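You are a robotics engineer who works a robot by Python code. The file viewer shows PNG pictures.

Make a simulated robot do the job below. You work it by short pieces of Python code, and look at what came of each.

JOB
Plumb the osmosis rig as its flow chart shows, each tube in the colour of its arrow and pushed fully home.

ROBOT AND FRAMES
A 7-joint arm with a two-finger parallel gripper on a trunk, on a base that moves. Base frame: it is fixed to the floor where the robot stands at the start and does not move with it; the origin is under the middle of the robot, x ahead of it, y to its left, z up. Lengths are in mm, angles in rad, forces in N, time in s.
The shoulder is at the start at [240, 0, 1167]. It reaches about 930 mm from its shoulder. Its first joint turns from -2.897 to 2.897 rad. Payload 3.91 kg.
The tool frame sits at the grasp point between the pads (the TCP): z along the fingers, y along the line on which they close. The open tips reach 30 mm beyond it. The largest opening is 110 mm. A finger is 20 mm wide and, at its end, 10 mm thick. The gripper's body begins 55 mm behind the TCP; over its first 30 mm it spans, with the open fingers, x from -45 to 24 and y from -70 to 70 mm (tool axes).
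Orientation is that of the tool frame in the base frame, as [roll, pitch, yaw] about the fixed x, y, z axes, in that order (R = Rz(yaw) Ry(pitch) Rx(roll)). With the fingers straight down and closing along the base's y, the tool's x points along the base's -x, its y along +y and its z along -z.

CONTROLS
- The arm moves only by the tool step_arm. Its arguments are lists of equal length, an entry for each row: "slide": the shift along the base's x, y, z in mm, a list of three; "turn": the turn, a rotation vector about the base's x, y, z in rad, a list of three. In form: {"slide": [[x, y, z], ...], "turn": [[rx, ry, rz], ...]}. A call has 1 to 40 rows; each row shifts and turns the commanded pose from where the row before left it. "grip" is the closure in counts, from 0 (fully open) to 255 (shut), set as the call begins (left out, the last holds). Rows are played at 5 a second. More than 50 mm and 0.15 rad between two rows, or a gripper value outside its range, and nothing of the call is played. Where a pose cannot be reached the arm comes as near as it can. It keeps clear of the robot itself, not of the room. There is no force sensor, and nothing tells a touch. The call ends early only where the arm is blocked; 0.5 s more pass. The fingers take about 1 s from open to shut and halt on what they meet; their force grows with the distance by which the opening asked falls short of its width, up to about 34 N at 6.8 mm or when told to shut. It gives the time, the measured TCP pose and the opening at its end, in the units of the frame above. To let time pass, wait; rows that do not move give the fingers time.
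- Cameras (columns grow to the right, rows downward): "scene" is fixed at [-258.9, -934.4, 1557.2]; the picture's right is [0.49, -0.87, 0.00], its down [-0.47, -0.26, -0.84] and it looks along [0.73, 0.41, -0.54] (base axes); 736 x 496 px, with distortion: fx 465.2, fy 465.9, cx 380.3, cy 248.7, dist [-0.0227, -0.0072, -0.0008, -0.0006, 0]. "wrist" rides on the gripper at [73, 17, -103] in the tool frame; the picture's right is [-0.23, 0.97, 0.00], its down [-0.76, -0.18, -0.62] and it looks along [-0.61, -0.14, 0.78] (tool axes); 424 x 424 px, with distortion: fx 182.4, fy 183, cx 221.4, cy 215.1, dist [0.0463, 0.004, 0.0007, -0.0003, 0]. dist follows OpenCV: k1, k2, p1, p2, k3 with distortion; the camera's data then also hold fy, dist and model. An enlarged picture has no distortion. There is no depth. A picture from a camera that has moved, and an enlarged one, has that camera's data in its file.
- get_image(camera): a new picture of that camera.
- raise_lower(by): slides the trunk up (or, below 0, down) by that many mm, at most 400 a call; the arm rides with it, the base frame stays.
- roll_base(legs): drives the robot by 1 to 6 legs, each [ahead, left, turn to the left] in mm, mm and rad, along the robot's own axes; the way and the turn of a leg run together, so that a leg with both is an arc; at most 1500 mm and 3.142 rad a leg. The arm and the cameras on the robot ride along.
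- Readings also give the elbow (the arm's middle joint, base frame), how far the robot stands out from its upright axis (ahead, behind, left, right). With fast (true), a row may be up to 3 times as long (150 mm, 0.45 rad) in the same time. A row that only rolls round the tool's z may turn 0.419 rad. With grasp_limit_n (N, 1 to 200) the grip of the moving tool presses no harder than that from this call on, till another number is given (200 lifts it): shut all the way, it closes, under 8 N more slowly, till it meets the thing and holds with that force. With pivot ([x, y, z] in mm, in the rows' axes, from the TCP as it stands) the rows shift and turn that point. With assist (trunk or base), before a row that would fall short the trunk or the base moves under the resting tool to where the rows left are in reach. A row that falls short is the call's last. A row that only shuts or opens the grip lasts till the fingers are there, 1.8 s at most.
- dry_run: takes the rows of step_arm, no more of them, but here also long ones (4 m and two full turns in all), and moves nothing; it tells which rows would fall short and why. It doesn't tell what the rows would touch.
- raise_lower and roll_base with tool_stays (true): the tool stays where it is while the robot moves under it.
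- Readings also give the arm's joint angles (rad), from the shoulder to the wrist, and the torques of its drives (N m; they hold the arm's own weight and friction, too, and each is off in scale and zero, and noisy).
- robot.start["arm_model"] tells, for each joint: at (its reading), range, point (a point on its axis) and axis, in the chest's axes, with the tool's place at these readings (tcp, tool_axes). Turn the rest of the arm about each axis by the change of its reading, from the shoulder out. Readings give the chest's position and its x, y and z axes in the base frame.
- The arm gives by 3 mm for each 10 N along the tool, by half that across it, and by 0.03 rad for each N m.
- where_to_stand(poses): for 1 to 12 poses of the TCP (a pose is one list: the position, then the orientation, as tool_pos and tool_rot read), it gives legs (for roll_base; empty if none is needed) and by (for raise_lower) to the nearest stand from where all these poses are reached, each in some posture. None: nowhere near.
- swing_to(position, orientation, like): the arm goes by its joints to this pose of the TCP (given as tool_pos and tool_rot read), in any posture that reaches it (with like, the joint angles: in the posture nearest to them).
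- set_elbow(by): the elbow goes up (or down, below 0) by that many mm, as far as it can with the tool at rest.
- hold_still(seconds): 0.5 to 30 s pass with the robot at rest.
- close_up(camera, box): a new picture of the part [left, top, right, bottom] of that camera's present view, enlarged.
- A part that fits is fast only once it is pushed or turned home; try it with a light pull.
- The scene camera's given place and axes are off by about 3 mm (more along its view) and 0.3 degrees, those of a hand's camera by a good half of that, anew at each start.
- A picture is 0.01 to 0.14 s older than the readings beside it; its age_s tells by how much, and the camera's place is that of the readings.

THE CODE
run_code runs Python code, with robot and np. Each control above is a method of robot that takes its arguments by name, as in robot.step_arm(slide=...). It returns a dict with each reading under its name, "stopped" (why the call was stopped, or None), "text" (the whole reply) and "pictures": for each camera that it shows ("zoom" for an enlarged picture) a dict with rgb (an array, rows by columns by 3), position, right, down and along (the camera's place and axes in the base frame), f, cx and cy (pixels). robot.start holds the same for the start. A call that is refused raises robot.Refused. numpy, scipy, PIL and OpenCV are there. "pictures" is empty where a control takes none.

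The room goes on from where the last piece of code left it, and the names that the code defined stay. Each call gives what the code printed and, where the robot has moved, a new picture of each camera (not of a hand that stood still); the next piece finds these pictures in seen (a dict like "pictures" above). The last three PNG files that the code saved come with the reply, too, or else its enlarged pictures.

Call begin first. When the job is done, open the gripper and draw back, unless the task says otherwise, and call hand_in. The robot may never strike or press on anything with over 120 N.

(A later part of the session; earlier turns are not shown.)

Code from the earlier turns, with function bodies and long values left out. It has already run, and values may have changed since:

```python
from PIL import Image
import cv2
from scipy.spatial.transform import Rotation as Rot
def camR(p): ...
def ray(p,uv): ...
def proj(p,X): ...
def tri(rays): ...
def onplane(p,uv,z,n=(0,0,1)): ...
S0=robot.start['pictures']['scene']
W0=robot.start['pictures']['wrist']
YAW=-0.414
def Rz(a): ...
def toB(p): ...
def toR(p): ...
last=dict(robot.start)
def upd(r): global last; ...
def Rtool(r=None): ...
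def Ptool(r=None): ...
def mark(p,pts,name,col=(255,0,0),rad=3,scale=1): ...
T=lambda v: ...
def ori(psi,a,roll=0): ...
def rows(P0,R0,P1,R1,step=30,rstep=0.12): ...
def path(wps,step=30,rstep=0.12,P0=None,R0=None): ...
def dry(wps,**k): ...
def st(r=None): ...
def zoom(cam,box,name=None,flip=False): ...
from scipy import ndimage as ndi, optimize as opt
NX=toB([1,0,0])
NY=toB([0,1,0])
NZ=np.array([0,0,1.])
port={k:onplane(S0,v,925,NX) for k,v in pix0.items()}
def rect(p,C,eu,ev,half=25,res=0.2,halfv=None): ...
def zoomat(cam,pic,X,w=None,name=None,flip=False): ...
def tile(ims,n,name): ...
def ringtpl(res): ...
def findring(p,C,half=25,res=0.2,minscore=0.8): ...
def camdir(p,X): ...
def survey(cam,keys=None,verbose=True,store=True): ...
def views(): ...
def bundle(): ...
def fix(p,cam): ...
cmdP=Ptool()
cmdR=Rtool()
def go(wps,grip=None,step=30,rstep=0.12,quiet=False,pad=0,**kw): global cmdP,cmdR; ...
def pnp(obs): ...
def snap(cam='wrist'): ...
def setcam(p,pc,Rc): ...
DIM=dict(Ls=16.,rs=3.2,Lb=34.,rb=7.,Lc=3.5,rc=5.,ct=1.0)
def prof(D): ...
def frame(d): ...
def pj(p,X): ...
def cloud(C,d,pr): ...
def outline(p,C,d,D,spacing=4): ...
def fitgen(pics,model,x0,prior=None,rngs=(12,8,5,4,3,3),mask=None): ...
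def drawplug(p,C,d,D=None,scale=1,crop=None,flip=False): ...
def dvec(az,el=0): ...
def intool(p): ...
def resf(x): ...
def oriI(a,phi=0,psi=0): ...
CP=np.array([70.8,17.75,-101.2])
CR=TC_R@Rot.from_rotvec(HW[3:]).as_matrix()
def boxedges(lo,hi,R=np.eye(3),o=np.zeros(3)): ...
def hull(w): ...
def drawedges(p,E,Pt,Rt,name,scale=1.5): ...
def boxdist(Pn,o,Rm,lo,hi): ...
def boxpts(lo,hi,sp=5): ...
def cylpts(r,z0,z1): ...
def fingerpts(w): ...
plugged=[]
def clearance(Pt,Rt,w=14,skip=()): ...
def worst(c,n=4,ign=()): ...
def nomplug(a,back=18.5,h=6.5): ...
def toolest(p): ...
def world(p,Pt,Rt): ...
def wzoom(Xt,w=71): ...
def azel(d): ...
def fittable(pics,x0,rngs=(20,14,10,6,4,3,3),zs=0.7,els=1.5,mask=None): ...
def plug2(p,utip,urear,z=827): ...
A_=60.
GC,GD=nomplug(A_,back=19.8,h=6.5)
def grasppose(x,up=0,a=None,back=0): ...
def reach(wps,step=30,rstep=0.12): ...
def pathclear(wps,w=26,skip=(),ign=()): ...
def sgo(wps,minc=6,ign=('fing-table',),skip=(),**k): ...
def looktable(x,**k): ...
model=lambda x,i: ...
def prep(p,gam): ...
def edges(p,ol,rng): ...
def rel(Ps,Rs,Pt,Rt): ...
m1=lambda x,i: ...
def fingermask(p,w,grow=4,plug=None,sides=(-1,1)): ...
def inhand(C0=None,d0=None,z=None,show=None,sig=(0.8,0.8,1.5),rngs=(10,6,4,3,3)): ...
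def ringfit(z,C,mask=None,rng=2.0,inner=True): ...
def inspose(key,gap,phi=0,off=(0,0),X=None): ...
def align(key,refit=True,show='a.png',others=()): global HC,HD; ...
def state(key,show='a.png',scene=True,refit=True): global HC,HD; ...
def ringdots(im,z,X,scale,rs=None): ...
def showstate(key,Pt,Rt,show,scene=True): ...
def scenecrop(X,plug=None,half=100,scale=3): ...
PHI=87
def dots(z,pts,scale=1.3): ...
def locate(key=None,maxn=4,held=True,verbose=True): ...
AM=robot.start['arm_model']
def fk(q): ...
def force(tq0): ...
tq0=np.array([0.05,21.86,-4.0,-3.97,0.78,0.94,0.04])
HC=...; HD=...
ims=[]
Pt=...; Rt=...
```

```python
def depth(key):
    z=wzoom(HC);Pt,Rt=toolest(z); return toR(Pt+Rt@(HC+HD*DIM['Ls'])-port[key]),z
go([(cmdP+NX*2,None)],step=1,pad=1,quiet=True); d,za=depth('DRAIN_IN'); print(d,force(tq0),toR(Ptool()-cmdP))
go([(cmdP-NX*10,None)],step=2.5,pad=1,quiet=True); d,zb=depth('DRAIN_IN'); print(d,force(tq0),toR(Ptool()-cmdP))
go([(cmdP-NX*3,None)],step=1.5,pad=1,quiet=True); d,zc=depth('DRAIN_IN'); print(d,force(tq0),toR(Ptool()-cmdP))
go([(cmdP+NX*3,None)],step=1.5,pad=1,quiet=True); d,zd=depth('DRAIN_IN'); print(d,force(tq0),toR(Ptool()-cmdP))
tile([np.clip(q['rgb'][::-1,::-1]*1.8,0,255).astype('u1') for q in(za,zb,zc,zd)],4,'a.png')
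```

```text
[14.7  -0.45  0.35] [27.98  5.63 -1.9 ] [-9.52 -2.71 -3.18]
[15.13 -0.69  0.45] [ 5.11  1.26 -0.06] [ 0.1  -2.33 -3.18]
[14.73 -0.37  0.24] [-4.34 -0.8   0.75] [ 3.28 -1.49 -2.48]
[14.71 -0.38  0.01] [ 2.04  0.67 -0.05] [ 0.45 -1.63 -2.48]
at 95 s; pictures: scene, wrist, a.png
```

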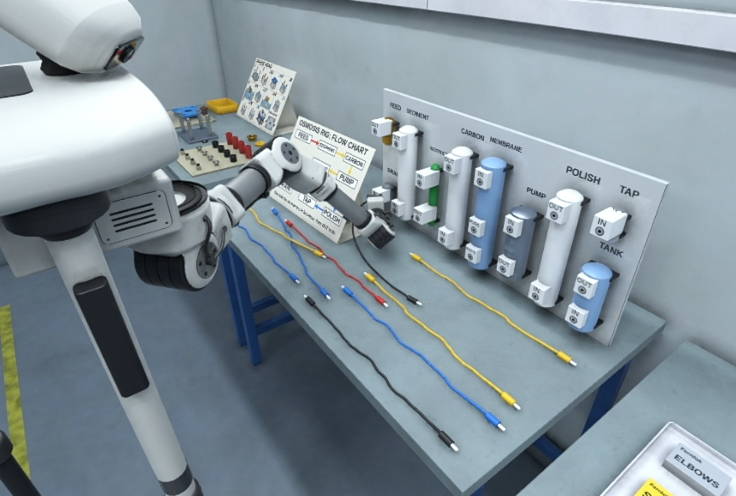

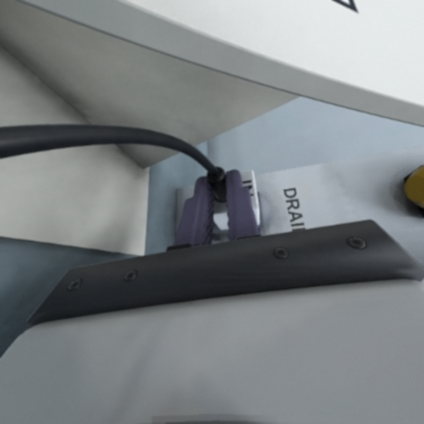

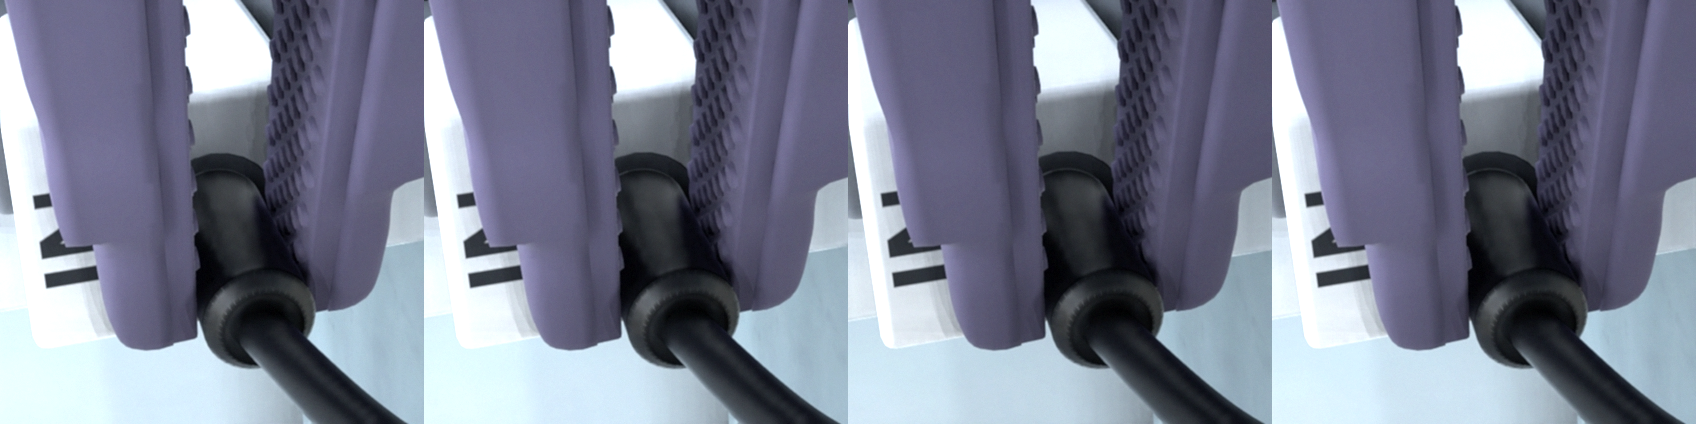

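```python
go([(cmdP,None)],grip=190,pad=2,quiet=True); plugged.append('DRAIN_IN')
sgo([(cmdP+toB([-5,-15,0]),None),(cmdP+toB([-14,-50,0]),None),(cmdP+toB([-28,-110,10]),None)],step=10,pad=1,minc=1,skip=['DRAIN_IN'],ign=['fing-rig'])
print(last['text'])
z=wzoom(Rtool().T@(port['DRAIN_IN']-NX*12-Ptool())); Image.fromarray(cv2.resize(z['rgb'],None,fx=1.5,fy=1.5)).save('a.png')
sgo([(cmdP+toB([-25,-40,60]),oriI(60,70)),(toB([800,-130,1030]),ori(0,60))],pad=1)
Image.fromarray(scenecrop(port['DRAIN_IN']-20*NX,(port['DRAIN_IN'],NX))).save('b.png')
```

```text
clear [('body-rig', 13.2), ('cam-chart', 16.8), ('body-chart', 19.8), ('fing-strut', 23.8)]
t=98.8 tcp(rig) [876.1  -20.61 911.  ] psi -5.26 a 2.70 w 28.7 q [-0.61  1.77  2.46  1.56  2.65  1.65  2.25] elb [ 566.71  -66.22 1185.2 ]
   dev [ 0.11 -1.4  -2.38] rot mrad [ 7.02 -3.55 -2.37]
time: 98.8
tool_pos: [793.8, -371.3, 911.0]
tool_rot: [1.618, 0.022, 2.2]
gripper_width: 28.7
joint angles: [-0.606, 1.773, 2.457, 1.557, 2.649, 1.648, 2.253]
joint torques: [0.66, 20.32, -5.15, -2.91, 0.68, 0.96, 0.01]
elbow: [492.2, -288.6, 1185.2]
joints allow a turn about the tool's z of: [0.698, -5.411]
trunk travel left (down, up): [-663.0, 20.0]
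robot x, y, heading: [-84.0, -241.8, -0.411]
stands out: [882.0, 340.0, 340.0, 340.0]
chest position: [43.8, -294.7, 1139.5]
chest axes: [[0.916, -0.4013, 0.0], [0.4013, 0.916, -0.0001], [0.0, 0.0001, 1.0]]
clear [('fing-rig', 29.7), ('body-table', 40.0), ('body-rig', 41.0), ('wrist-table', 45.0)]
t=102.1 tcp(rig) [ 801.5  -131.48 1027.4 ] psi 0.21 a 59.97 w 28.7 q [-1.26  1.76  1.54  1.96  1.76  1.15  2.35] elb [ 401.92   73.93 1215.7 ]
   dev [ 1.5  -1.48 -2.6 ] rot mrad [ 5.71 -0.4   3.7 ]
at 102 s; pictures: scene, wrist, a.png, b.png
```

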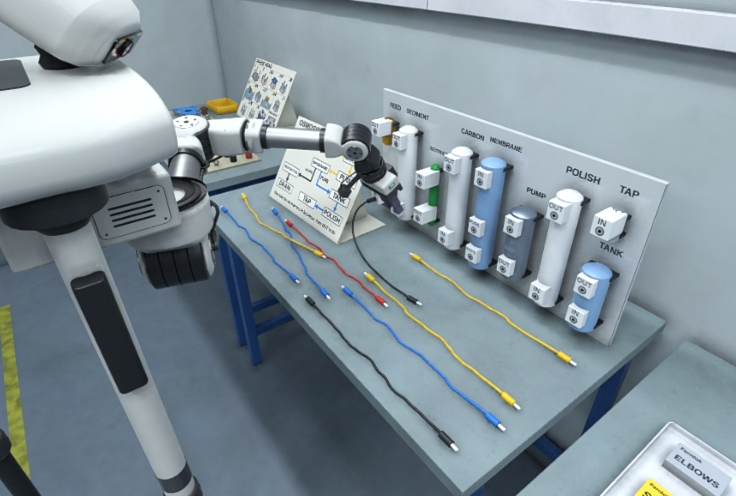

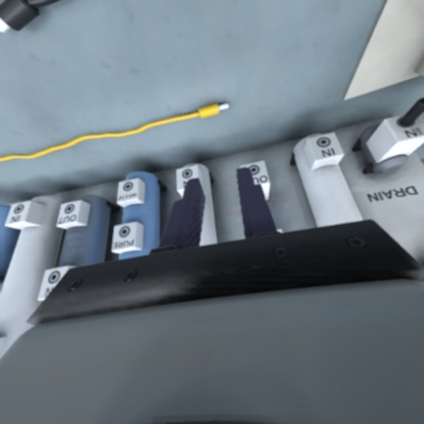

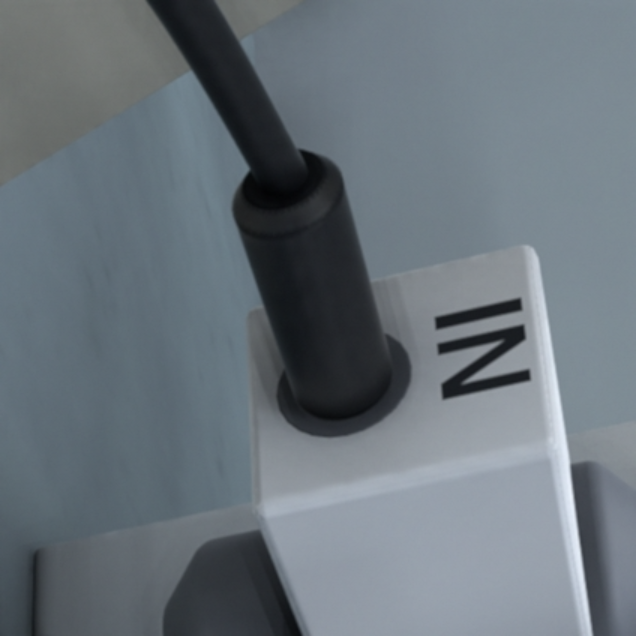

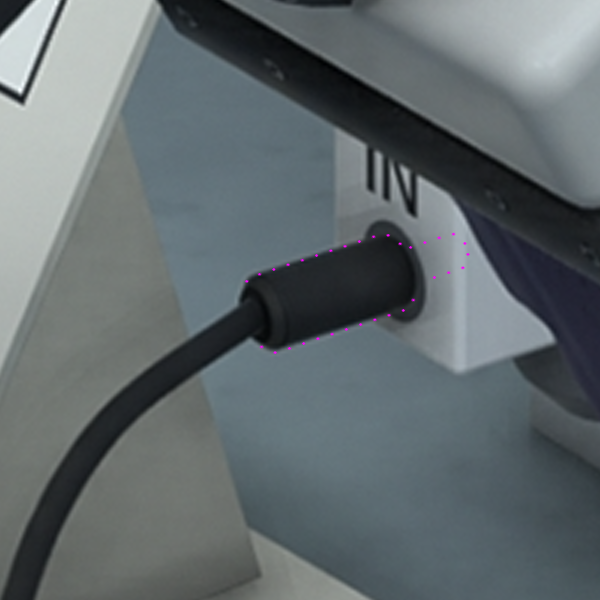

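```python
sgo([(toB([620,-420,1150]),ori(0,60))],step=40)
q=np.array(last['joint angles']); like=q.copy(); like[4]-=np.pi; like[5]*=-1; like[6]-=np.pi; print(like)
r=upd(robot.swing_to(position=list(map(float,cmdP)),orientation=list(map(float,Rot.from_matrix(cmdR).as_euler('xyz'))),like=list(map(float,like))))
print(r['text']); st(); print(toR(Ptool()-cmdP),Rot.from_matrix(Rtool()@cmdR.T).as_rotvec()*1000)
```

```text
clear [('fing-rig', 105.8), ('body-rig', 119.2), ('wrist-rig', 146.8), ('body-chart', 172.1)]
t=104.7 tcp(rig) [ 620.97 -420.63 1146.5 ] psi 0.24 a 59.97 w 28.7 q [-0.7   1.93  1.18  2.32  1.56  1.66  1.48] elb [ 530.84  -61.88 1297.  ]
   dev [ 0.97 -0.63 -3.5 ] rot mrad [ 6.57 -0.4   4.2 ]
[-0.7   1.93  1.18  2.32 -1.58 -1.66 -1.67]
time: 110.1
tool_pos: [399.2, -635.2, 1149.1]
tool_rot: [3.135, 0.524, 2.726]
gripper_width: 28.7
joint angles: [-0.686, 1.897, 1.15, 2.314, -1.571, -1.707, -1.663]
joint torques: [-0.46, 11.74, -7.19, -3.54, 0.58, -0.02, 0.05]
elbow: [465.4, -274.4, 1284.6]
trunk travel left (down, up): [-670.0, 13.0]
robot x, y, heading: [-84.0, -241.8, -0.411]
stands out: [625.0, 340.0, 340.0, 340.0]
chest position: [44.0, -294.1, 1156.8]
chest axes: [[0.9159, -0.4013, -0.0001], [0.4013, 0.9159, 0.0001], [0.0001, -0.0002, 1.0]]
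t=110.1 tcp(rig) [ 621.   -420.95 1149.1 ] psi 0.10 a 59.97 w 28.7 q [-0.69  1.9   1.15  2.31 -1.57 -1.71 -1.66] elb [ 536.47  -64.   1284.6 ]
[ 1.   -0.95 -0.9 ] [ 5.06 -2.67  1.7 ]
at 110 s; pictures: scene, wrist
```

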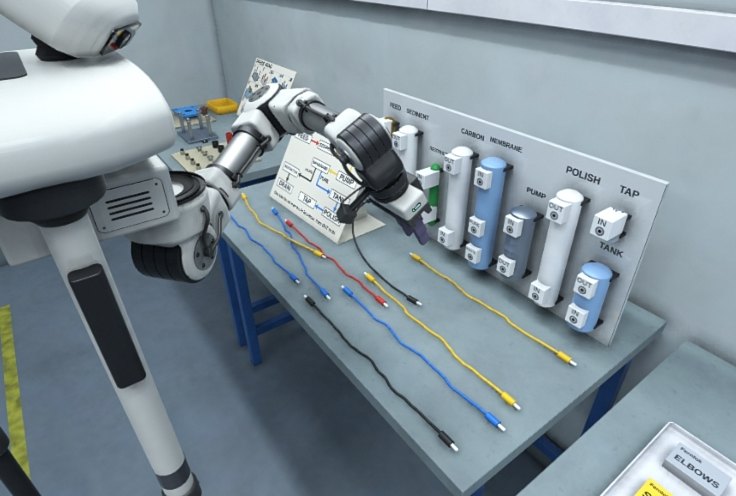

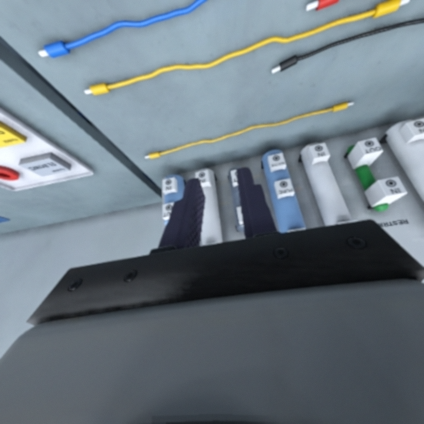

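```python
def topmap(name='a.png',y0=-720,y1=420,x0=490,x1=990,res=0.8):
    C=toB([(x0+x1)/2,(y0+y1)/2,825]); acc=None
    for box in ([180,150,440,325],[280,180,540,355],[400,220,660,395],[290,310,566,496]):
        z=fix(zoom('scene',box),'scene'); im=rect(z,C,-NY,-NX,(y1-y0)/2,res,(x1-x0)/2)
        m=rect(dict(z,rgb=np.full_like(z['rgb'],255)),C,-NY,-NX,(y1-y0)/2,res,(x1-x0)/2)[...,0]==255
        m=cv2.erode(m.astype('u1'),np.ones((5,5),'u1'))>0
        if acc is None: acc=im
        else: acc[m]=im[m]
    acc=np.ascontiguousarray(acc)
    for y in range(-700,y1,100):
        u=int((y1-y)/res); cv2.putText(acc,str(y),(u-14,acc.shape[0]-4),0,0.42,(255,255,255),1,cv2.LINE_AA)
        for x in range(500,x1,100): cv2.drawMarker(acc,(u,int((x1-x)/res)),(255,255,255),cv2.MARKER_CROSS,7)
    for x in range(600,x1,100): cv2.putText(acc,str(x),(2,int((x1-x)/res)+4),0,0.42,(255,255,255),1,cv2.LINE_AA)
    Image.fromarray(acc).save(name)
    topmap.f=lambda u,v:np.array([x1-v*res,y1-u*res])
topmap()
```

```text
at 110 s; pictures: a.png
```

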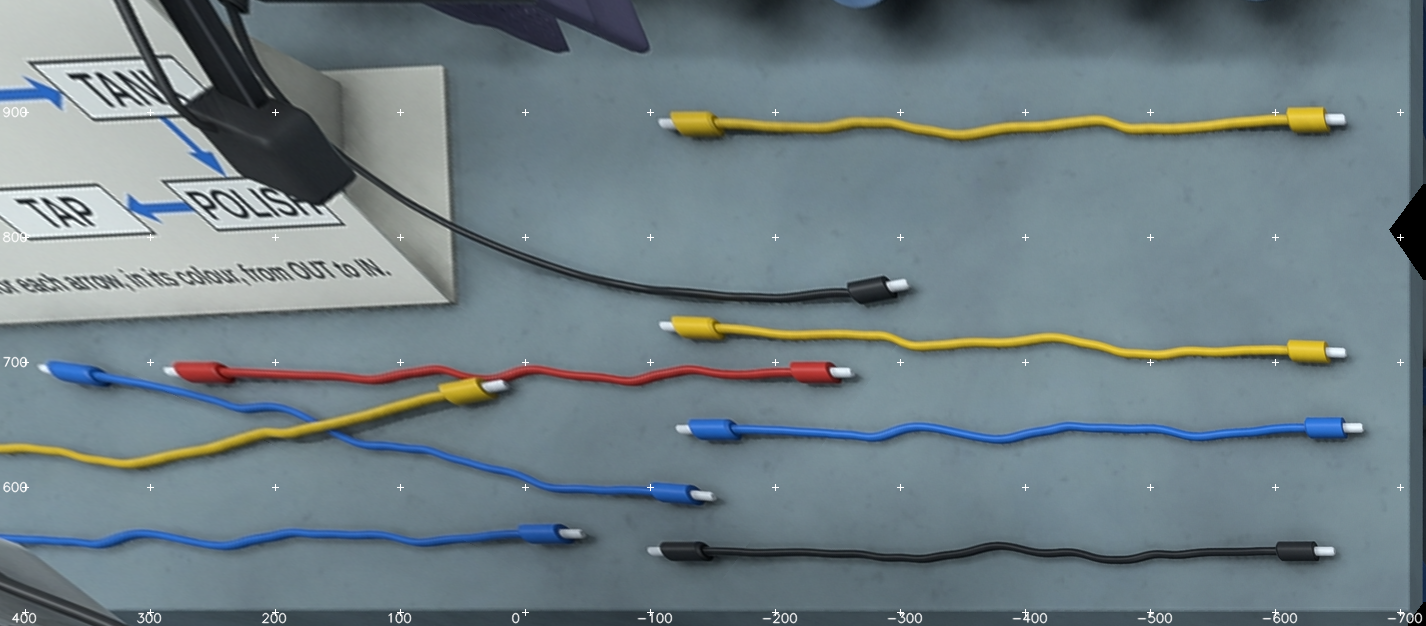

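```python
ZP=826.3
def fitflat(pics,x0,z,rngs=(16,12,8,6,4,3,3),mask=None,free=False):
    if free: model=lambda x,i:(toB([x[0],x[1],z+x[3]]),dvec(x[2],x[4]),DIM); v0=np.array([x0[0],x0[1],x0[3],0,0]); sg=[10,10,10,3,3]
    else: model=lambda x,i:(toB([x[0],x[1],z]),dvec(x[2],0),DIM); v0=np.array([x0[0],x0[1],x0[3]]); sg=[10,10,10]
    x,info=fitgen(pics,model,v0,prior=lambda x:(x-v0)/sg,rngs=rngs,mask=mask)
    return (np.array([x[0],x[1],z+x[3],x[2],x[4]]) if free else np.array([x[0],x[1],z,x[2],0])),info
def frommap(utip,urear,show='b.png'):
    A=topmap.f(*utip);B=topmap.f(*urear); d=(A-B)/np.linalg.norm(A-B); c=(A+B)/2+d*7.5
    x0=np.array([c[0],c[1],825,np.degrees(np.arctan2(d[1],d[0])),0])
    x0[:3]=toR(onplane(fix(S0,'scene'),proj(fix(S0,'scene'),toB(x0[:3])),827))
    zs=fix(zoomat('scene',S0,toB(x0[:3])),'scene'); x,info=fitflat([zs],x0,827,rngs=(8,6,4,3,2,2)); print('scene plug',x,info,'init',x0)
    if show: Image.fromarray(drawplug(zs,toB(x[:3]),dvec(x[3]),scale=2,crop=160)).save(show)
    return x
def look(x,rngs=(20,14,10,6,4,3,3),show='a.png'):
    Xt=Rtool().T@(toB(x[:3])-dvec(x[3])*8-Ptool()); z=wzoom(Xt,80); Pt,Rt=toolest(z); z=world(z,Pt,Rt)
    m=fingermask(z,last['gripper_width'],3); H=m.shape[0]; mask=lambda i,p,ol:m[np.clip(ol[:,5].astype(int),0,H-1),np.clip(ol[:,4].astype(int),0,H-1)]==0
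    x1,info=fitflat([z],x,ZP,rngs,mask); x2,info2=fitflat([z],x1,ZP,(5,4,3),mask,free=True); print('plug',x1,info,'free',x2,info2)
    im=drawplug(z,toB(x1[:3]),dvec(*x1[3:5]),scale=1.3,flip=True)
    if show: Image.fromarray(im).save(show)
    look.im=im; look.free=x2; look.q=info2[0][1]
    return x1,Pt,Rt
x=frommap((908,285),(850,294))
sgo([grasppose(x,130,back=10),grasppose(x,25,back=5)],grip=190,pad=1)
x1,Pt,Rt=look(x)
```

```text
scene plug [ 758.96 -293.77  827.    -79.6     0.  ] [(55, 0.32)] init [ 757.87 -292.43  827.    -81.18    0.  ]
clear [('cam-table', 91.4), ('body-table', 92.1), ('wrist-table', 119.5), ('body-rig', 125.2)]
t=113.8 tcp(rig) [ 752.03 -264.74  877.3 ] psi -79.46 a 60.03 w 28.7 q [-1.13  1.19  1.56  1.83 -1.56 -1.28  0.75] elb [ 432.85   35.09 1030.9 ]
   dev [-1.31 -1.6   0.82] rot mrad [0.18 2.32 2.44]
plug [ 759.23 -294.26  826.3   -79.56    0.  ] [(101, 0.25)] free [ 759.22 -294.01  826.42  -79.61   -0.63] [(100, 0.18)]
at 114 s; pictures: scene, wrist, b.png, a.png
```

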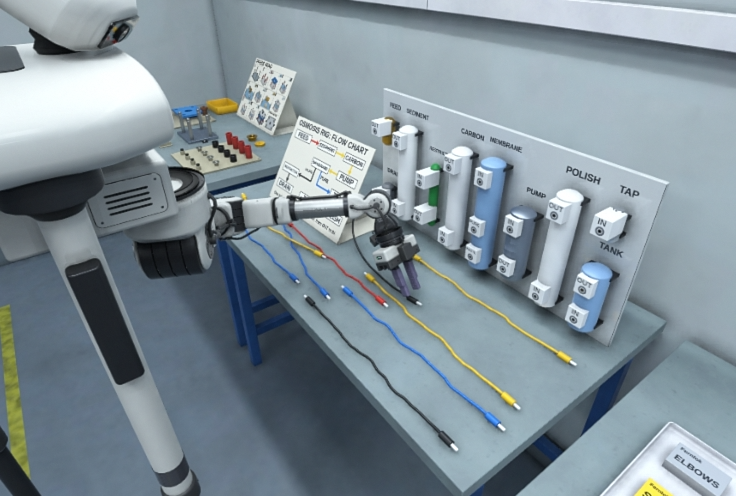

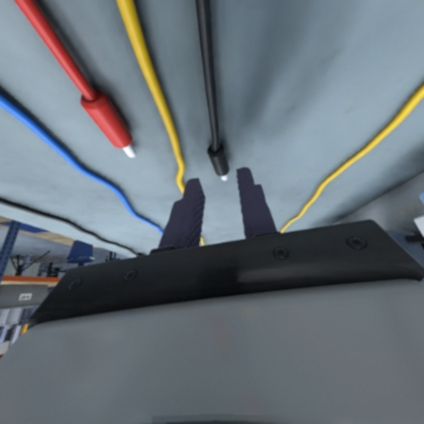

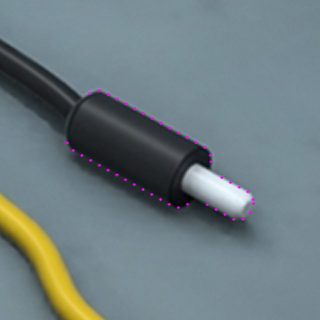

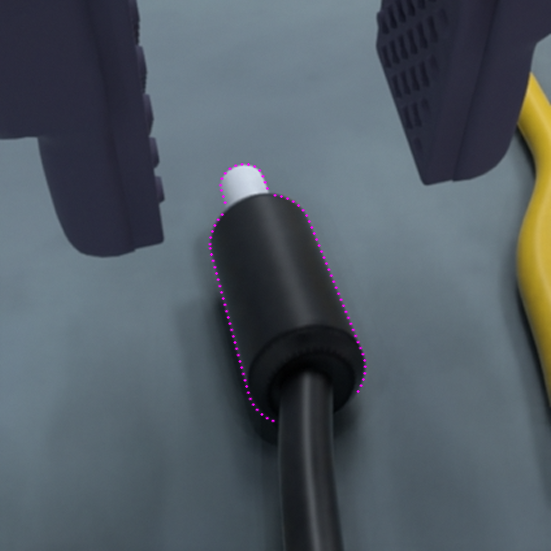

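```python
def elbowup(zmin=1130,zto=1190):
    e=last['elbow'][2]
    if e<zmin:
        r=upd(robot.set_elbow(by=float(zto-e))); st(); print('   dev',toR(Ptool()-cmdP))
def grab(x1,Pt,Rt,lift=40):
    global HC,HD
    go([rel(*grasppose(x1,5),Pt,Rt)],step=12,pad=1,quiet=True); tq=np.array(last['joint torques'])
    x2,Pt,Rt=look(x1,rngs=(10,6,4,3,3),show=None); im0=look.im
    go([rel(*grasppose(x2,0),Pt,Rt)],step=3,pad=1,quiet=True); HC=GC; print('touch F',force(tq))
    go([(cmdP,None)],grip=255,pad=2,quiet=True); print('width',last['gripper_width'])
    go([(cmdP+NZ*lift,None)],step=12,pad=1)
    HC,HD,im=inhand(); tile([im0,im],2,'a.png')
elbowup()
x1,Pt,Rt=look(x1,show=None)
grab(x1,Pt,Rt)
```

```text
t=115.3 tcp(rig) [ 751.94 -264.78  877.6 ] psi -79.46 a 60.03 w 28.7 q [-1.04  1.66  1.94  1.82 -1.99 -0.81  0.86] elb [ 465.26   41.14 1188.7 ]
   dev [-1.4  -1.64  1.12]
plug [ 759.33 -294.22  826.3   -79.58    0.  ] [(101, 0.24)] free [ 759.31 -294.01  826.39  -79.64   -0.65] [(100, 0.2)]
plug [ 759.51 -293.34  826.3   -79.73    0.  ] [(97, 0.3)] free [ 759.55 -293.77  825.98  -79.69   -0.54] [(97, 0.18)]
touch F [-0.6   0.21  0.58]
width 12.2
t=119.3 tcp(rig) [ 754.95 -268.16  892.6 ] psi -79.51 a 59.75 w 12.2 q [-1.04  1.67  1.92  1.83 -2.   -0.81  0.85] elb [ 466.95   43.74 1194.4 ]
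   dev [-0.   -0.47  2.11] rot mrad [-2.95 -1.5   6.49]
inhand along,up,pitch,y,yaw [-0.14  0.12  0.16  0.19  0.18] [(37, 0.14)]
at 119 s; pictures: scene, wrist, a.png
```

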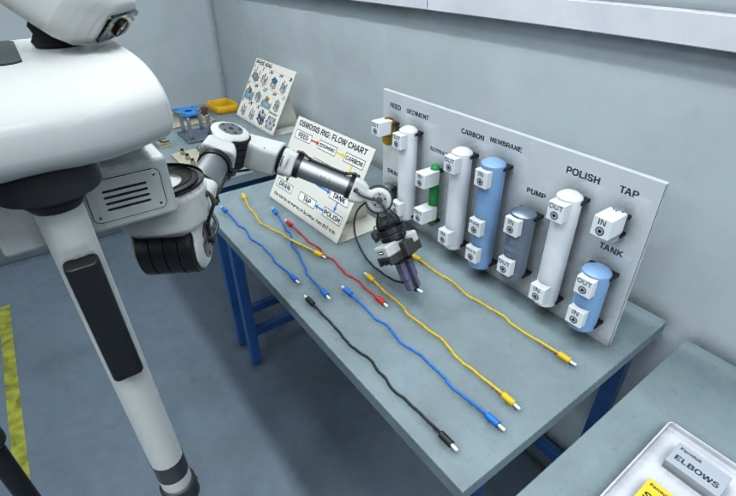

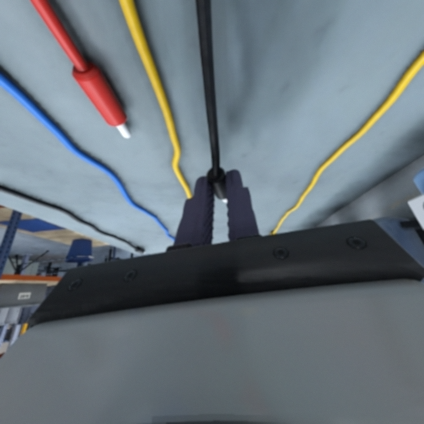

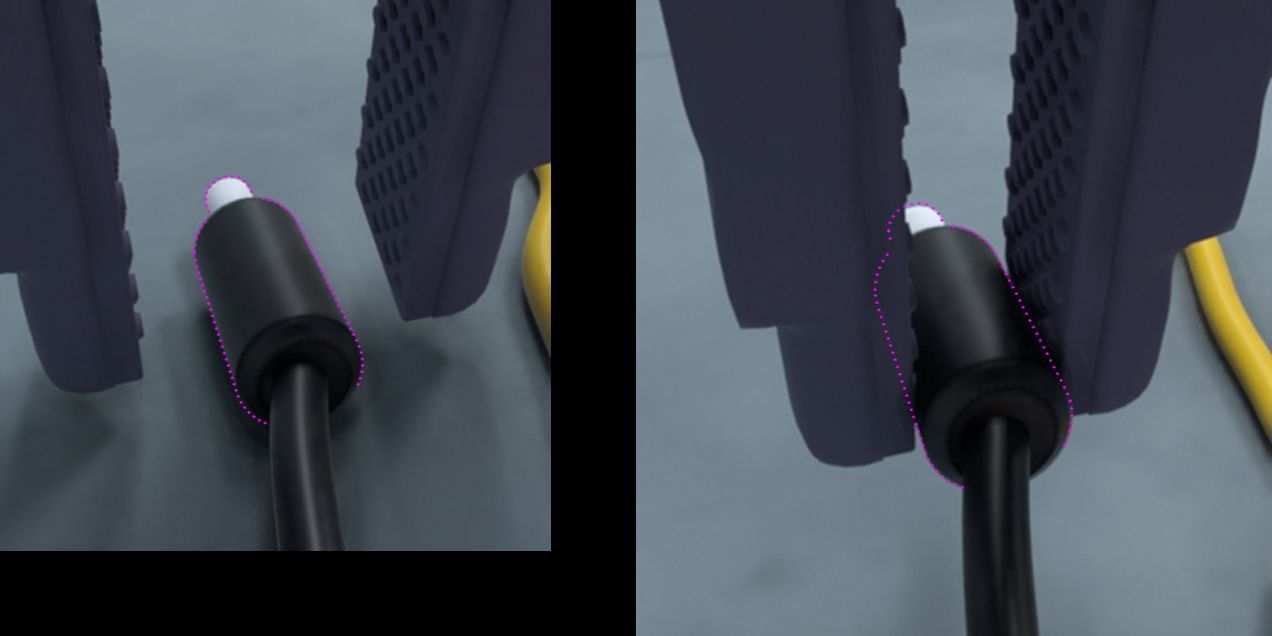

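```python
def holdpose(x,y,z,psi,phi=0):
    R_=oriI(A_,phi,psi); return toB([x,y,z])-R_@HC,R_
def approach(key,phi=0):
    Pt,Rt=state(key,show=None)
    go([rel(*inspose(key,3,phi),Pt,Rt)],step=8,pad=1,quiet=True)
    for i in range(3):
        Pt,Rt=state(key,show='a.png'); e=toR(Pt+Rt@(HC+HD*DIM['Ls'])-port[key])
        if np.hypot(e[1],e[2])<1.2: break
        go([rel(*inspose(key,3,phi),Pt,Rt)],step=8,pad=1,quiet=True)
    return Pt,Rt
sgo([holdpose(800,-260,900,-55),holdpose(860,-170,925,-20),inspose('RES_OUT',22)],step=20,rstep=0.1,pad=1)
Pt,Rt=approach('RES_OUT')
```

```text
clear [('fing-rig', 39.1), ('body-rig', 50.2), ('wrist-rig', 74.7), ('body-chart', 104.3)]
t=123.8 tcp(rig) [867.21 -92.34 946.4 ] psi -0.02 a 59.98 w 12.2 q [-1.07  1.85  1.96  1.68 -1.47 -0.73 -0.72] elb [ 454.66   39.65 1257.3 ]
   dev [ 0.65 -0.64  2.32] rot mrad [-3.11 -3.11  2.69]
inhand along,up,pitch,y,yaw [ 0.05 -0.12 -0.66 -0.12 -0.49] [(34, 0.22)]
  own ring rejected None
  locate CAR_IN(270: 0.9 -0.1) SED_IN(270: 0.4 0.1) WASTE(270: 1.1 -0.1) shift [-0.36 -0.55  0.17]
  tip - port [-21.84  -1.06   1.88] az,el [-0.45 -0.5 ] w 12.2 tq [-0.01, 18.04, -8.38, -2.77, 0.38, 0.47, -0.01]
inhand along,up,pitch,y,yaw [ 0.05 -0.24 -0.18 -0.09 -0.11] [(36, 0.26)]
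  locate RES_OUT(70: 1.9 0.2) CAR_IN(270: 2.3 0.3) SED_IN(270: 1.7 0.2) WASTE(270: 2.6 0.3) shift [-0.43 -1.84  0.03]
  tip - port [-4.17  0.13 -1.85] az,el [-0.02 -0.48] w 12.2 tq [-0.01, 18.45, -8.48, -2.97, 0.35, 0.44, 0.04]
inhand along,up,pitch,y,yaw [ 0.07 -0.09  0.08 -0.01  0.09] [(36, 0.3)]
  locate RES_OUT(51: 0.2 -0.1) CAR_IN(270: 0.1 -0.3) SED_IN(270: 0.7 -0.3) WASTE(270: 0.1 -0.2) shift [ 0.36 -0.31  0.  ]
  tip - port [-2.56  0.33  0.5 ] az,el [ 0.09 -0.01] w 12.2 tq [-0.42, 18.49, -8.74, -2.92, 0.25, 0.34, 0.05]
at 125 s; pictures: scene, wrist, a.png
```

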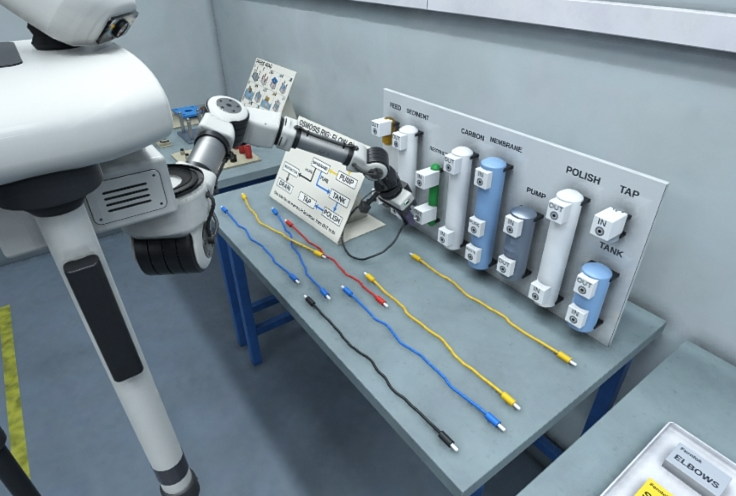

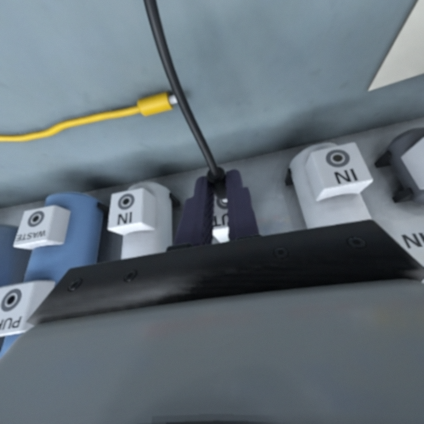

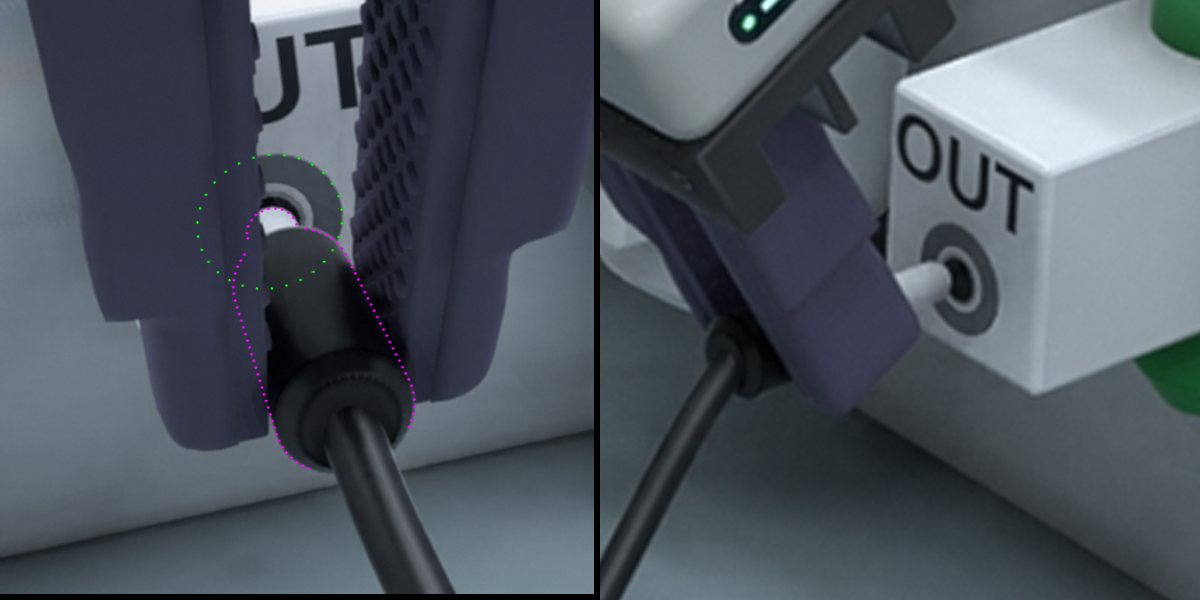

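```python
def tipnow(key):
    Pt,Rt=locate(key,maxn=3,verbose=False); return toR(Pt+Rt@(HC+HD*DIM['Ls'])-port[key]),Pt,Rt
def push(key,Pt,Rt,phi=0,Fend=24):
    tq0=np.array(last['joint torques']); push.tq0=tq0
    go([rel(*inspose(key,1.5,phi),Pt,Rt),rel(*inspose(key,-6,phi),Pt,Rt)],step=2,pad=1,quiet=True)
    e,Pt,Rt=tipnow(key); F=force(tq0); print(' in',e,'F',F)
    if e[0]<2.2 or F[0]>13:
        go([(cmdP-NX*9,None)],step=3,pad=1,quiet=True); raise RuntimeError('did not enter')
    trav=0
    for stp in (5,5,3,2,2,2,1.5,1.5):
        go([(cmdP+NX*stp,None)],step=1.7,pad=1,quiet=True); trav+=stp
        e,Pt,Rt=tipnow(key); F=force(tq0); print(' in',e,'F',F,'w',last['gripper_width'])
        if F[0]>Fend: break
    push.depth=e[0]; za=wzoom(HC-4*HD)
    back=np.clip(F[0]/2.9+2.6,5,13)
    go([(cmdP-NX*back,None)],step=2.5,pad=1,quiet=True); e2,Pt,Rt=tipnow(key); F=force(tq0); print(' pull',e2,'F',F)
    if F[0]>-4:
        go([(cmdP-NX*1.5,None)],step=2.5,pad=1,quiet=True); e2,Pt,Rt=tipnow(key); F=force(tq0); print(' pull',e2,'F',F)
    zb=wzoom(HC-4*HD)
    go([(cmdP+NX*np.clip(-F[0]/2.9+0.7,0,4),None)],step=2.5,pad=1,quiet=True); print(' rest F',force(tq0))
    push.ims=[np.clip(q['rgb'][::-1,::-1]*1.4,0,255).astype('u1') for q in(za,zb)]
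    return e[0]>13.8 and e2[0]>13.6
def release(key,phi=0,up=70):
    go([(cmdP,None)],grip=195,pad=2,quiet=True); plugged.append(key)
    u=Rot.from_rotvec(NX*np.radians(phi)).as_matrix()@NZ
    sgo([(cmdP+u*22-NX*6,None),(cmdP+u*up-NX*45,None)],step=12,pad=1,minc=0.5,skip=[key],ign=['fing-rig'])
    z=wzoom(Rtool().T@(port[key]-NX*10-Ptool())); Pt,Rt=locate(key,held=False,verbose=False); z=world(z,Pt,Rt)
    tile(push.ims+[drawplug(z,port[key],NX,flip=True),scenecrop(port[key]-NX*12,(port[key],NX),half=70)],4,'a.png')
ok=push('RES_OUT',Pt,Rt); print(ok)
if ok: release('RES_OUT')
```

```text
in [ 4.85 -0.23 -0.53] F [ 4.34 -0.56 -0.58]
 in [ 9.39 -0.21 -0.52] F [4.97 0.01 1.1 ] w 12.2
 in [11.42 -0.18 -0.55] F [13.14  0.12  0.27] w 12.2
 in [15.57 -0.14 -0.56] F [ 8.69 -0.84  1.25] w 12.2
 in [15.64 -0.12 -0.57] F [12.   -0.37  0.94] w 12.2
 in [15.65 -0.3  -0.6 ] F [21.76  0.78 -0.62] w 12.2
 in [15.64 -0.18 -0.63] F [24.63 -0.8   0.3 ] w 12.2
 pull [15.6  -0.31 -0.47] F [-4.46 -0.65  2.37]
 rest F [ 0.61 -0.17  0.45]
True
clear [('body-rig', 13.2), ('wrist-rig', 38.2), ('fing-table', 91.9), ('body-chart', 104.3)]
t=136.4 tcp(rig) [ 858.26  -94.09 1014.1 ] psi 0.42 a 59.11 w 26.2 q [-1.14  1.91  1.82  1.74 -1.52 -0.83 -0.69] elb [ 435.91   44.3  1279.9 ]
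   dev [-1.6  -2.68  1.26] rot mrad [ 5.11 -0.79  3.87]
at 136 s; pictures: scene, wrist, a.png
```

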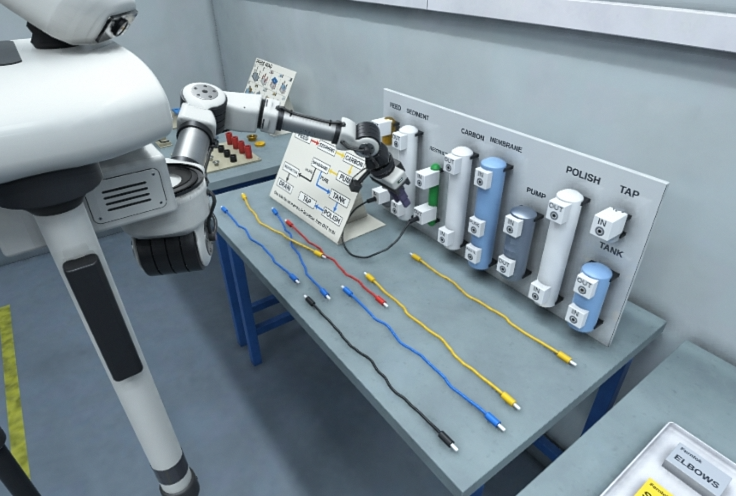

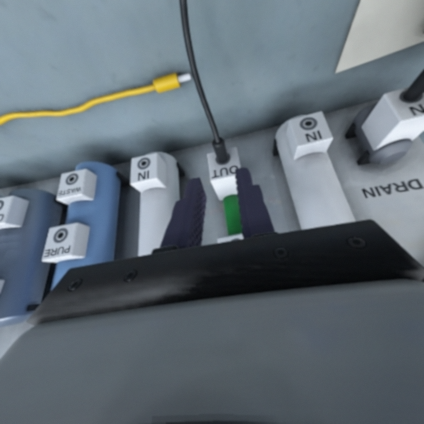

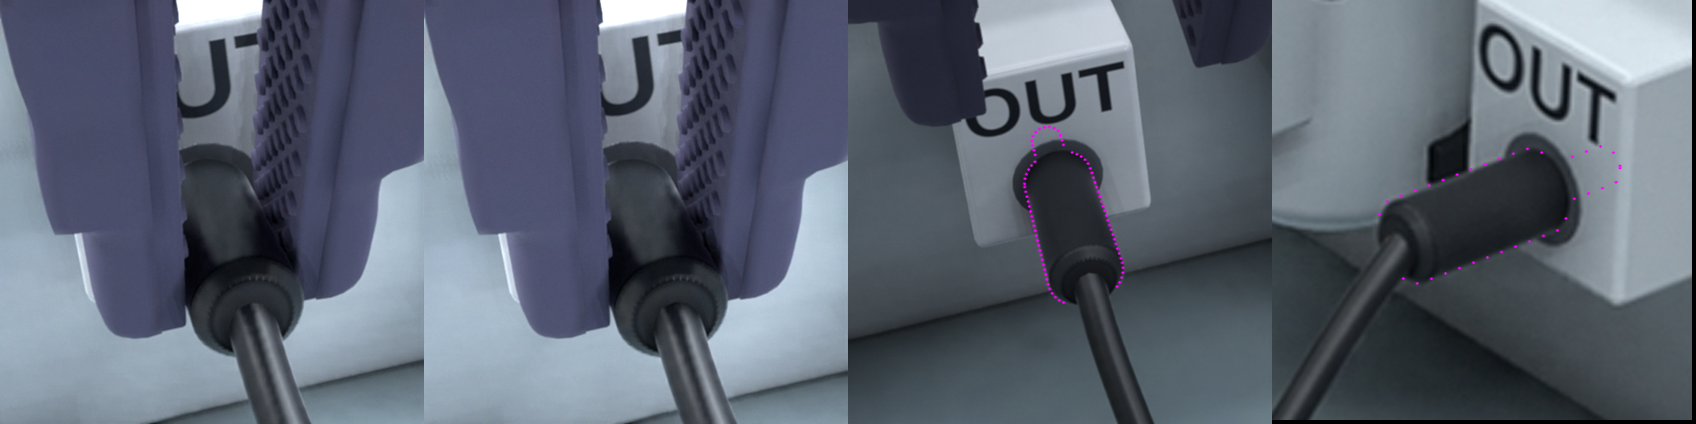

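```python
def pick(x,via=(),grip=192,lift=40):
    sgo(list(via)+[grasppose(x,120,back=10),grasppose(x,25,back=5)],grip=grip,pad=1)
    elbowup()
    x1,Pt,Rt=look(x)
    if np.hypot(*(x1-x)[:2])>6 or abs(x1[3]-x[3])>6 or abs(look.free[2]-ZP)>3 or abs(look.free[4])>4: raise RuntimeError('plug not as expected')
    grab(x1,Pt,Rt,lift)
x=frommap((851,373),(793,372))
pick(x,via=[(toB([780,-150,1040]),ori(-30,60))])
```

```text
scene plug [ 690.78 -249.04  827.    -90.06    0.  ] [(51, 0.29)] init [ 690.37 -247.04  827.    -90.99    0.  ]
clear [('fing-rig', 51.1), ('fing-plugs', 60.1), ('body-rig', 63.1), ('cam-table', 91.4)]
t=140.7 tcp(rig) [ 690.62 -218.44  877.1 ] psi -90.11 a 59.98 w 26.2 q [-1.28  1.46  1.8   1.93 -1.84 -1.09  1.04] elb [ 395.54   78.99 1121.1 ]
   dev [-0.2  -0.54  0.62] rot mrad [-0.4  -1.38 -0.92]
t=141.6 tcp(rig) [ 690.68 -218.84  876.8 ] psi -90.11 a 59.98 w 26.2 q [-1.22  1.66  1.94  1.93 -2.02 -0.9   1.12] elb [ 412.9    74.28 1187.6 ]
   dev [-0.13 -0.95  0.32]
plug [ 691.14 -248.18  826.3   -90.25    0.  ] [(107, 0.24)] free [ 691.11 -248.44  826.02  -90.26   -0.4 ] [(107, 0.18)]
plug [ 691.4  -248.57  826.3   -90.18    0.  ] [(104, 0.21)] free [ 691.4  -248.61  826.23  -90.2    -0.39] [(104, 0.18)]
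touch F [-0.02 -0.31 -1.12]
width 12.3
t=146.1 tcp(rig) [ 690.95 -222.44  891.3 ] psi -90.46 a 59.75 w 12.3 q [-1.22  1.68  1.92  1.94 -2.05 -0.92  1.12] elb [ 413.16   73.19 1196.6 ]
   dev [-0.7  -0.57  1.55] rot mrad [-2.97  0.29 -0.08]
inhand along,up,pitch,y,yaw [-0.11  0.3  -0.    0.36  0.43] [(48, 0.19)]
at 146 s; pictures: scene, wrist, b.png, a.png
```

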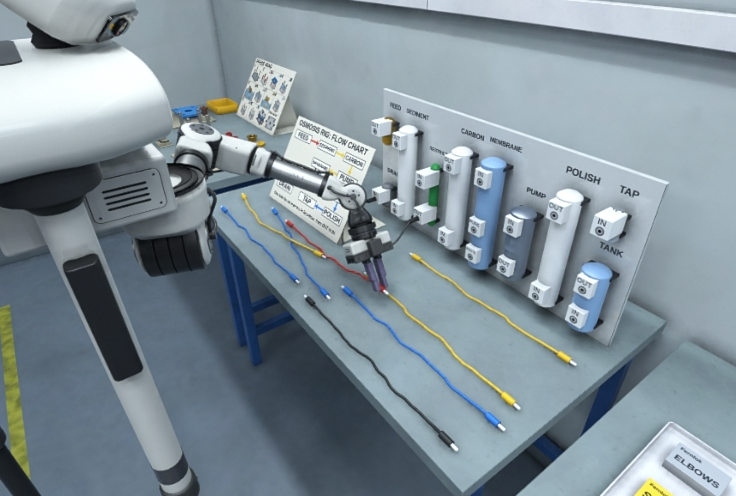

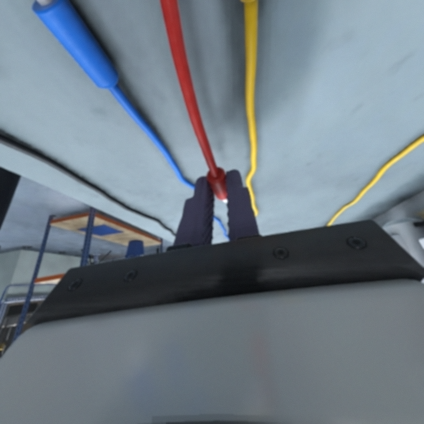

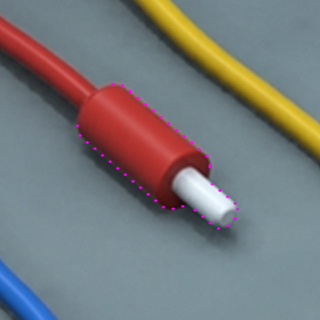

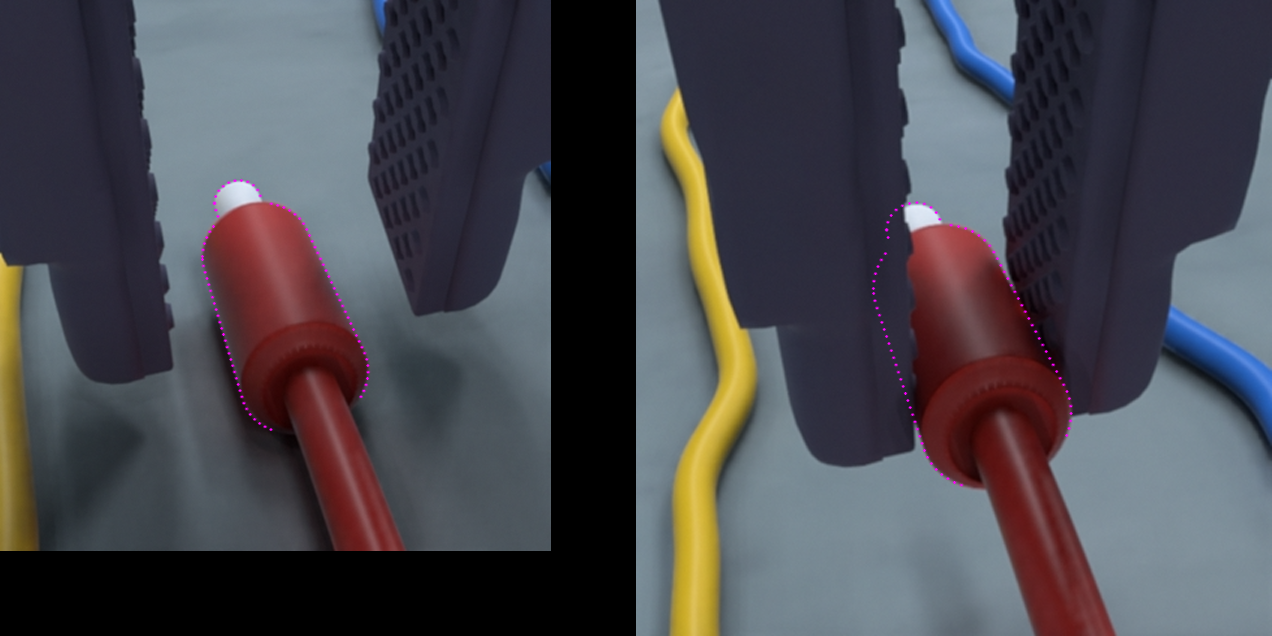

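```python
sgo([holdpose(710,-220,920,-80),holdpose(780,-130,960,-45,10),holdpose(860,-25,945,-12,22),inspose('SED_IN',22,25)],step=20,rstep=0.1,pad=1)
Pt,Rt=approach('SED_IN',25)
```

```text
clear [('body-chart', 33.3), ('fing-rig', 39.0), ('body-plugs', 40.7), ('fing-chart', 53.6)]
t=150.8 tcp(rig) [865.63   3.74 923.9 ] psi -0.53 a 51.73 w 12.3 q [-1.09  1.77  1.99  1.64 -1.01 -0.95 -0.73] elb [ 452.05   47.57 1226.5 ]
   dev [-1.04  0.69  2.49] rot mrad [ 3.1  -0.49 -1.25]
inhand along,up,pitch,y,yaw [-0.11  0.06  0.1  -0.03 -0.5 ] [(43, 0.39)]
  own ring rejected (np.float64(0.98), 25, 0.022)
  locate  shift [0. 0. 0.]
  tip - port [-23.75   0.14   2.3 ] az,el [-0.63 -0.09] w 12.3 tq [-0.58, 19.66, -8.58, -1.79, 0.71, 0.08, 0.0]
inhand along,up,pitch,y,yaw [-0.12 -0.2   0.03 -0.04  0.25] [(44, 0.2)]
  locate SED_IN(47: 0.3 0.1) shift [ 0.   -0.3  -0.07]
  tip - port [-2.33 -0.07 -2.16] az,el [0.42 0.17] w 12.3 tq [-0.28, 19.62, -8.25, -2.08, 0.68, 0.0, 0.04]
inhand along,up,pitch,y,yaw [-0.    0.05  0.08  0.    0.01] [(44, 0.2)]
  locate SED_IN(44: 0.3 -0.1) shift [ 0.06 -0.23  0.06]
  tip - port [-2.47 -0.01  0.54] az,el [-0.12  0.31] w 12.3 tq [0.04, 20.15, -8.61, -2.0, 0.57, 0.1, 0.06]
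at 153 s; pictures: scene, wrist, a.png
```

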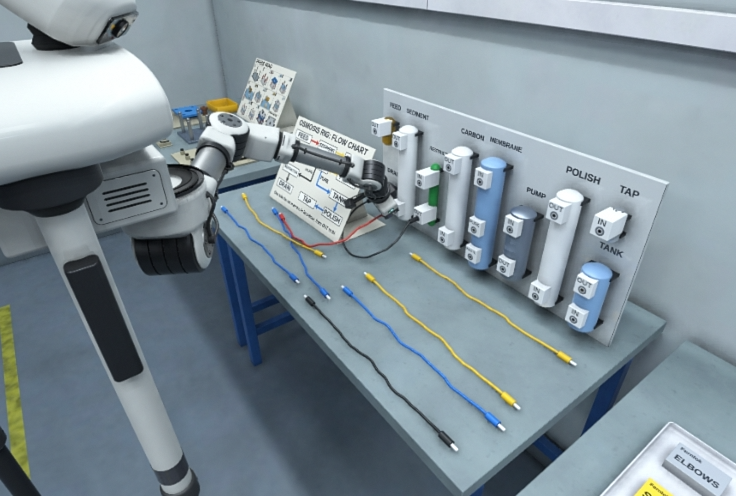

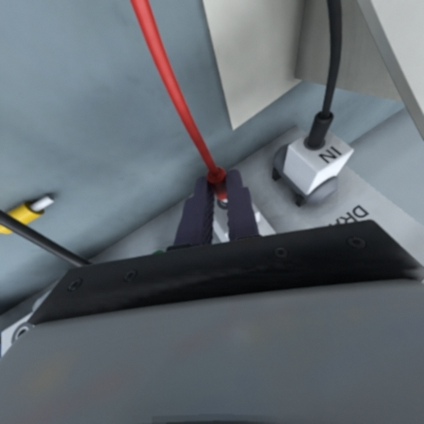

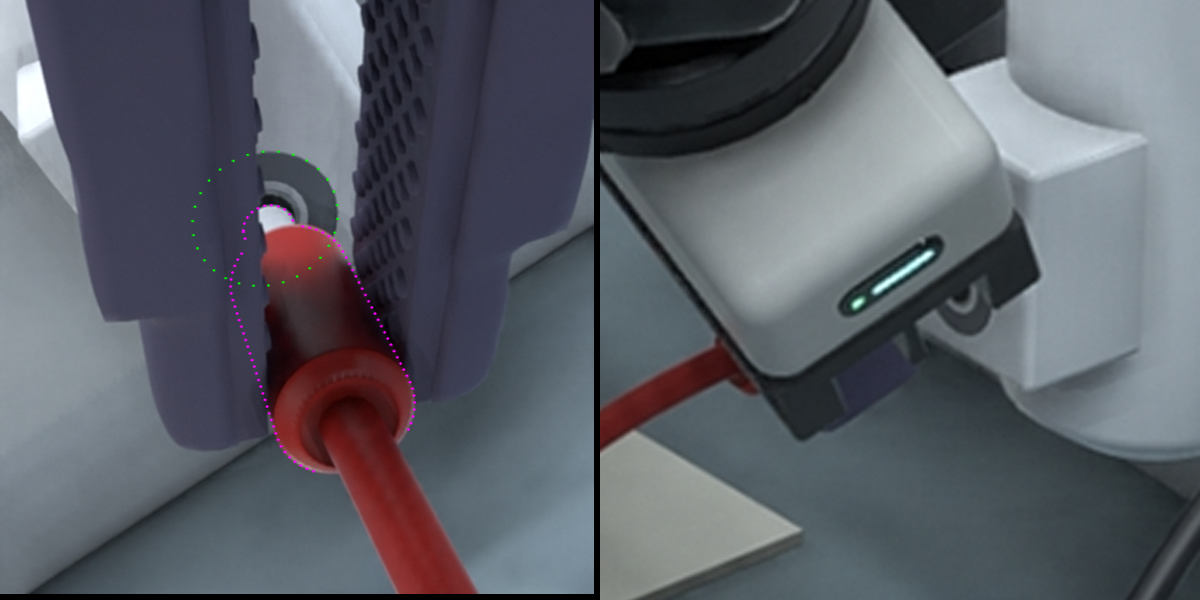

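```python
ok=push('SED_IN',Pt,Rt,25); print(ok)
if ok:
    release('SED_IN',25)
    sgo([(toB([760,-120,1080]),ori(0,60)),(toB([720,-200,1230]),ori(0,60))],step=40)
    topmap('b.png',y1=560)
```

```text
in [4.5  0.26 0.55] F [ 0.77 -0.81  0.66]
 in [8.74 0.53 0.25] F [ 6.75 -0.27 -1.34] w 12.3
 in [11.07  0.47  0.27] F [11.96  0.32  0.16] w 12.3
 in [15.54  1.05  0.52] F [11.98  0.42 -1.32] w 12.3
 in [16.1   1.1  -0.12] F [14.83 -0.2  -0.44] w 12.3
 in [16.17  1.05 -0.16] F [18.31  0.44 -2.26] w 12.3
 in [16.32  0.36  0.17] F [24.95  1.91 -1.99] w 12.3
 pull [15.68  0.67  0.84] F [-5.6  -2.15  0.56]
 rest F [ 3.19 -1.66 -3.28]
True
clear [('body-plugs', 23.3), ('body-rig', 24.2), ('body-chart', 32.4), ('wrist-rig', 41.5)]
t=164.8 tcp(rig) [859.38 -27.3  985.4 ] psi -0.19 a 52.26 w 25.2 q [-1.09  1.87  1.9   1.72 -1.12 -1.05 -0.73] elb [ 448.25   42.29 1265.5 ]
   dev [-1.46 -0.42  0.96] rot mrad [-3.89  0.23  2.41]
clear [('fing-plugs', 54.2), ('body-rig', 55.7), ('fing-rig', 55.8), ('fing-chart', 66.0)]
t=167.3 tcp(rig) [ 720.84 -202.21 1230.3 ] psi 0.21 a 60.09 w 25.2 q [-1.27  1.92  1.09  2.05 -1.7  -1.48 -0.9 ] elb [ 386.35   58.13 1308.2 ]
   dev [ 0.84 -2.21  0.3 ] rot mrad [0.51 1.6  3.7 ]
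at 167 s; pictures: scene, wrist, a.png, b.png
```

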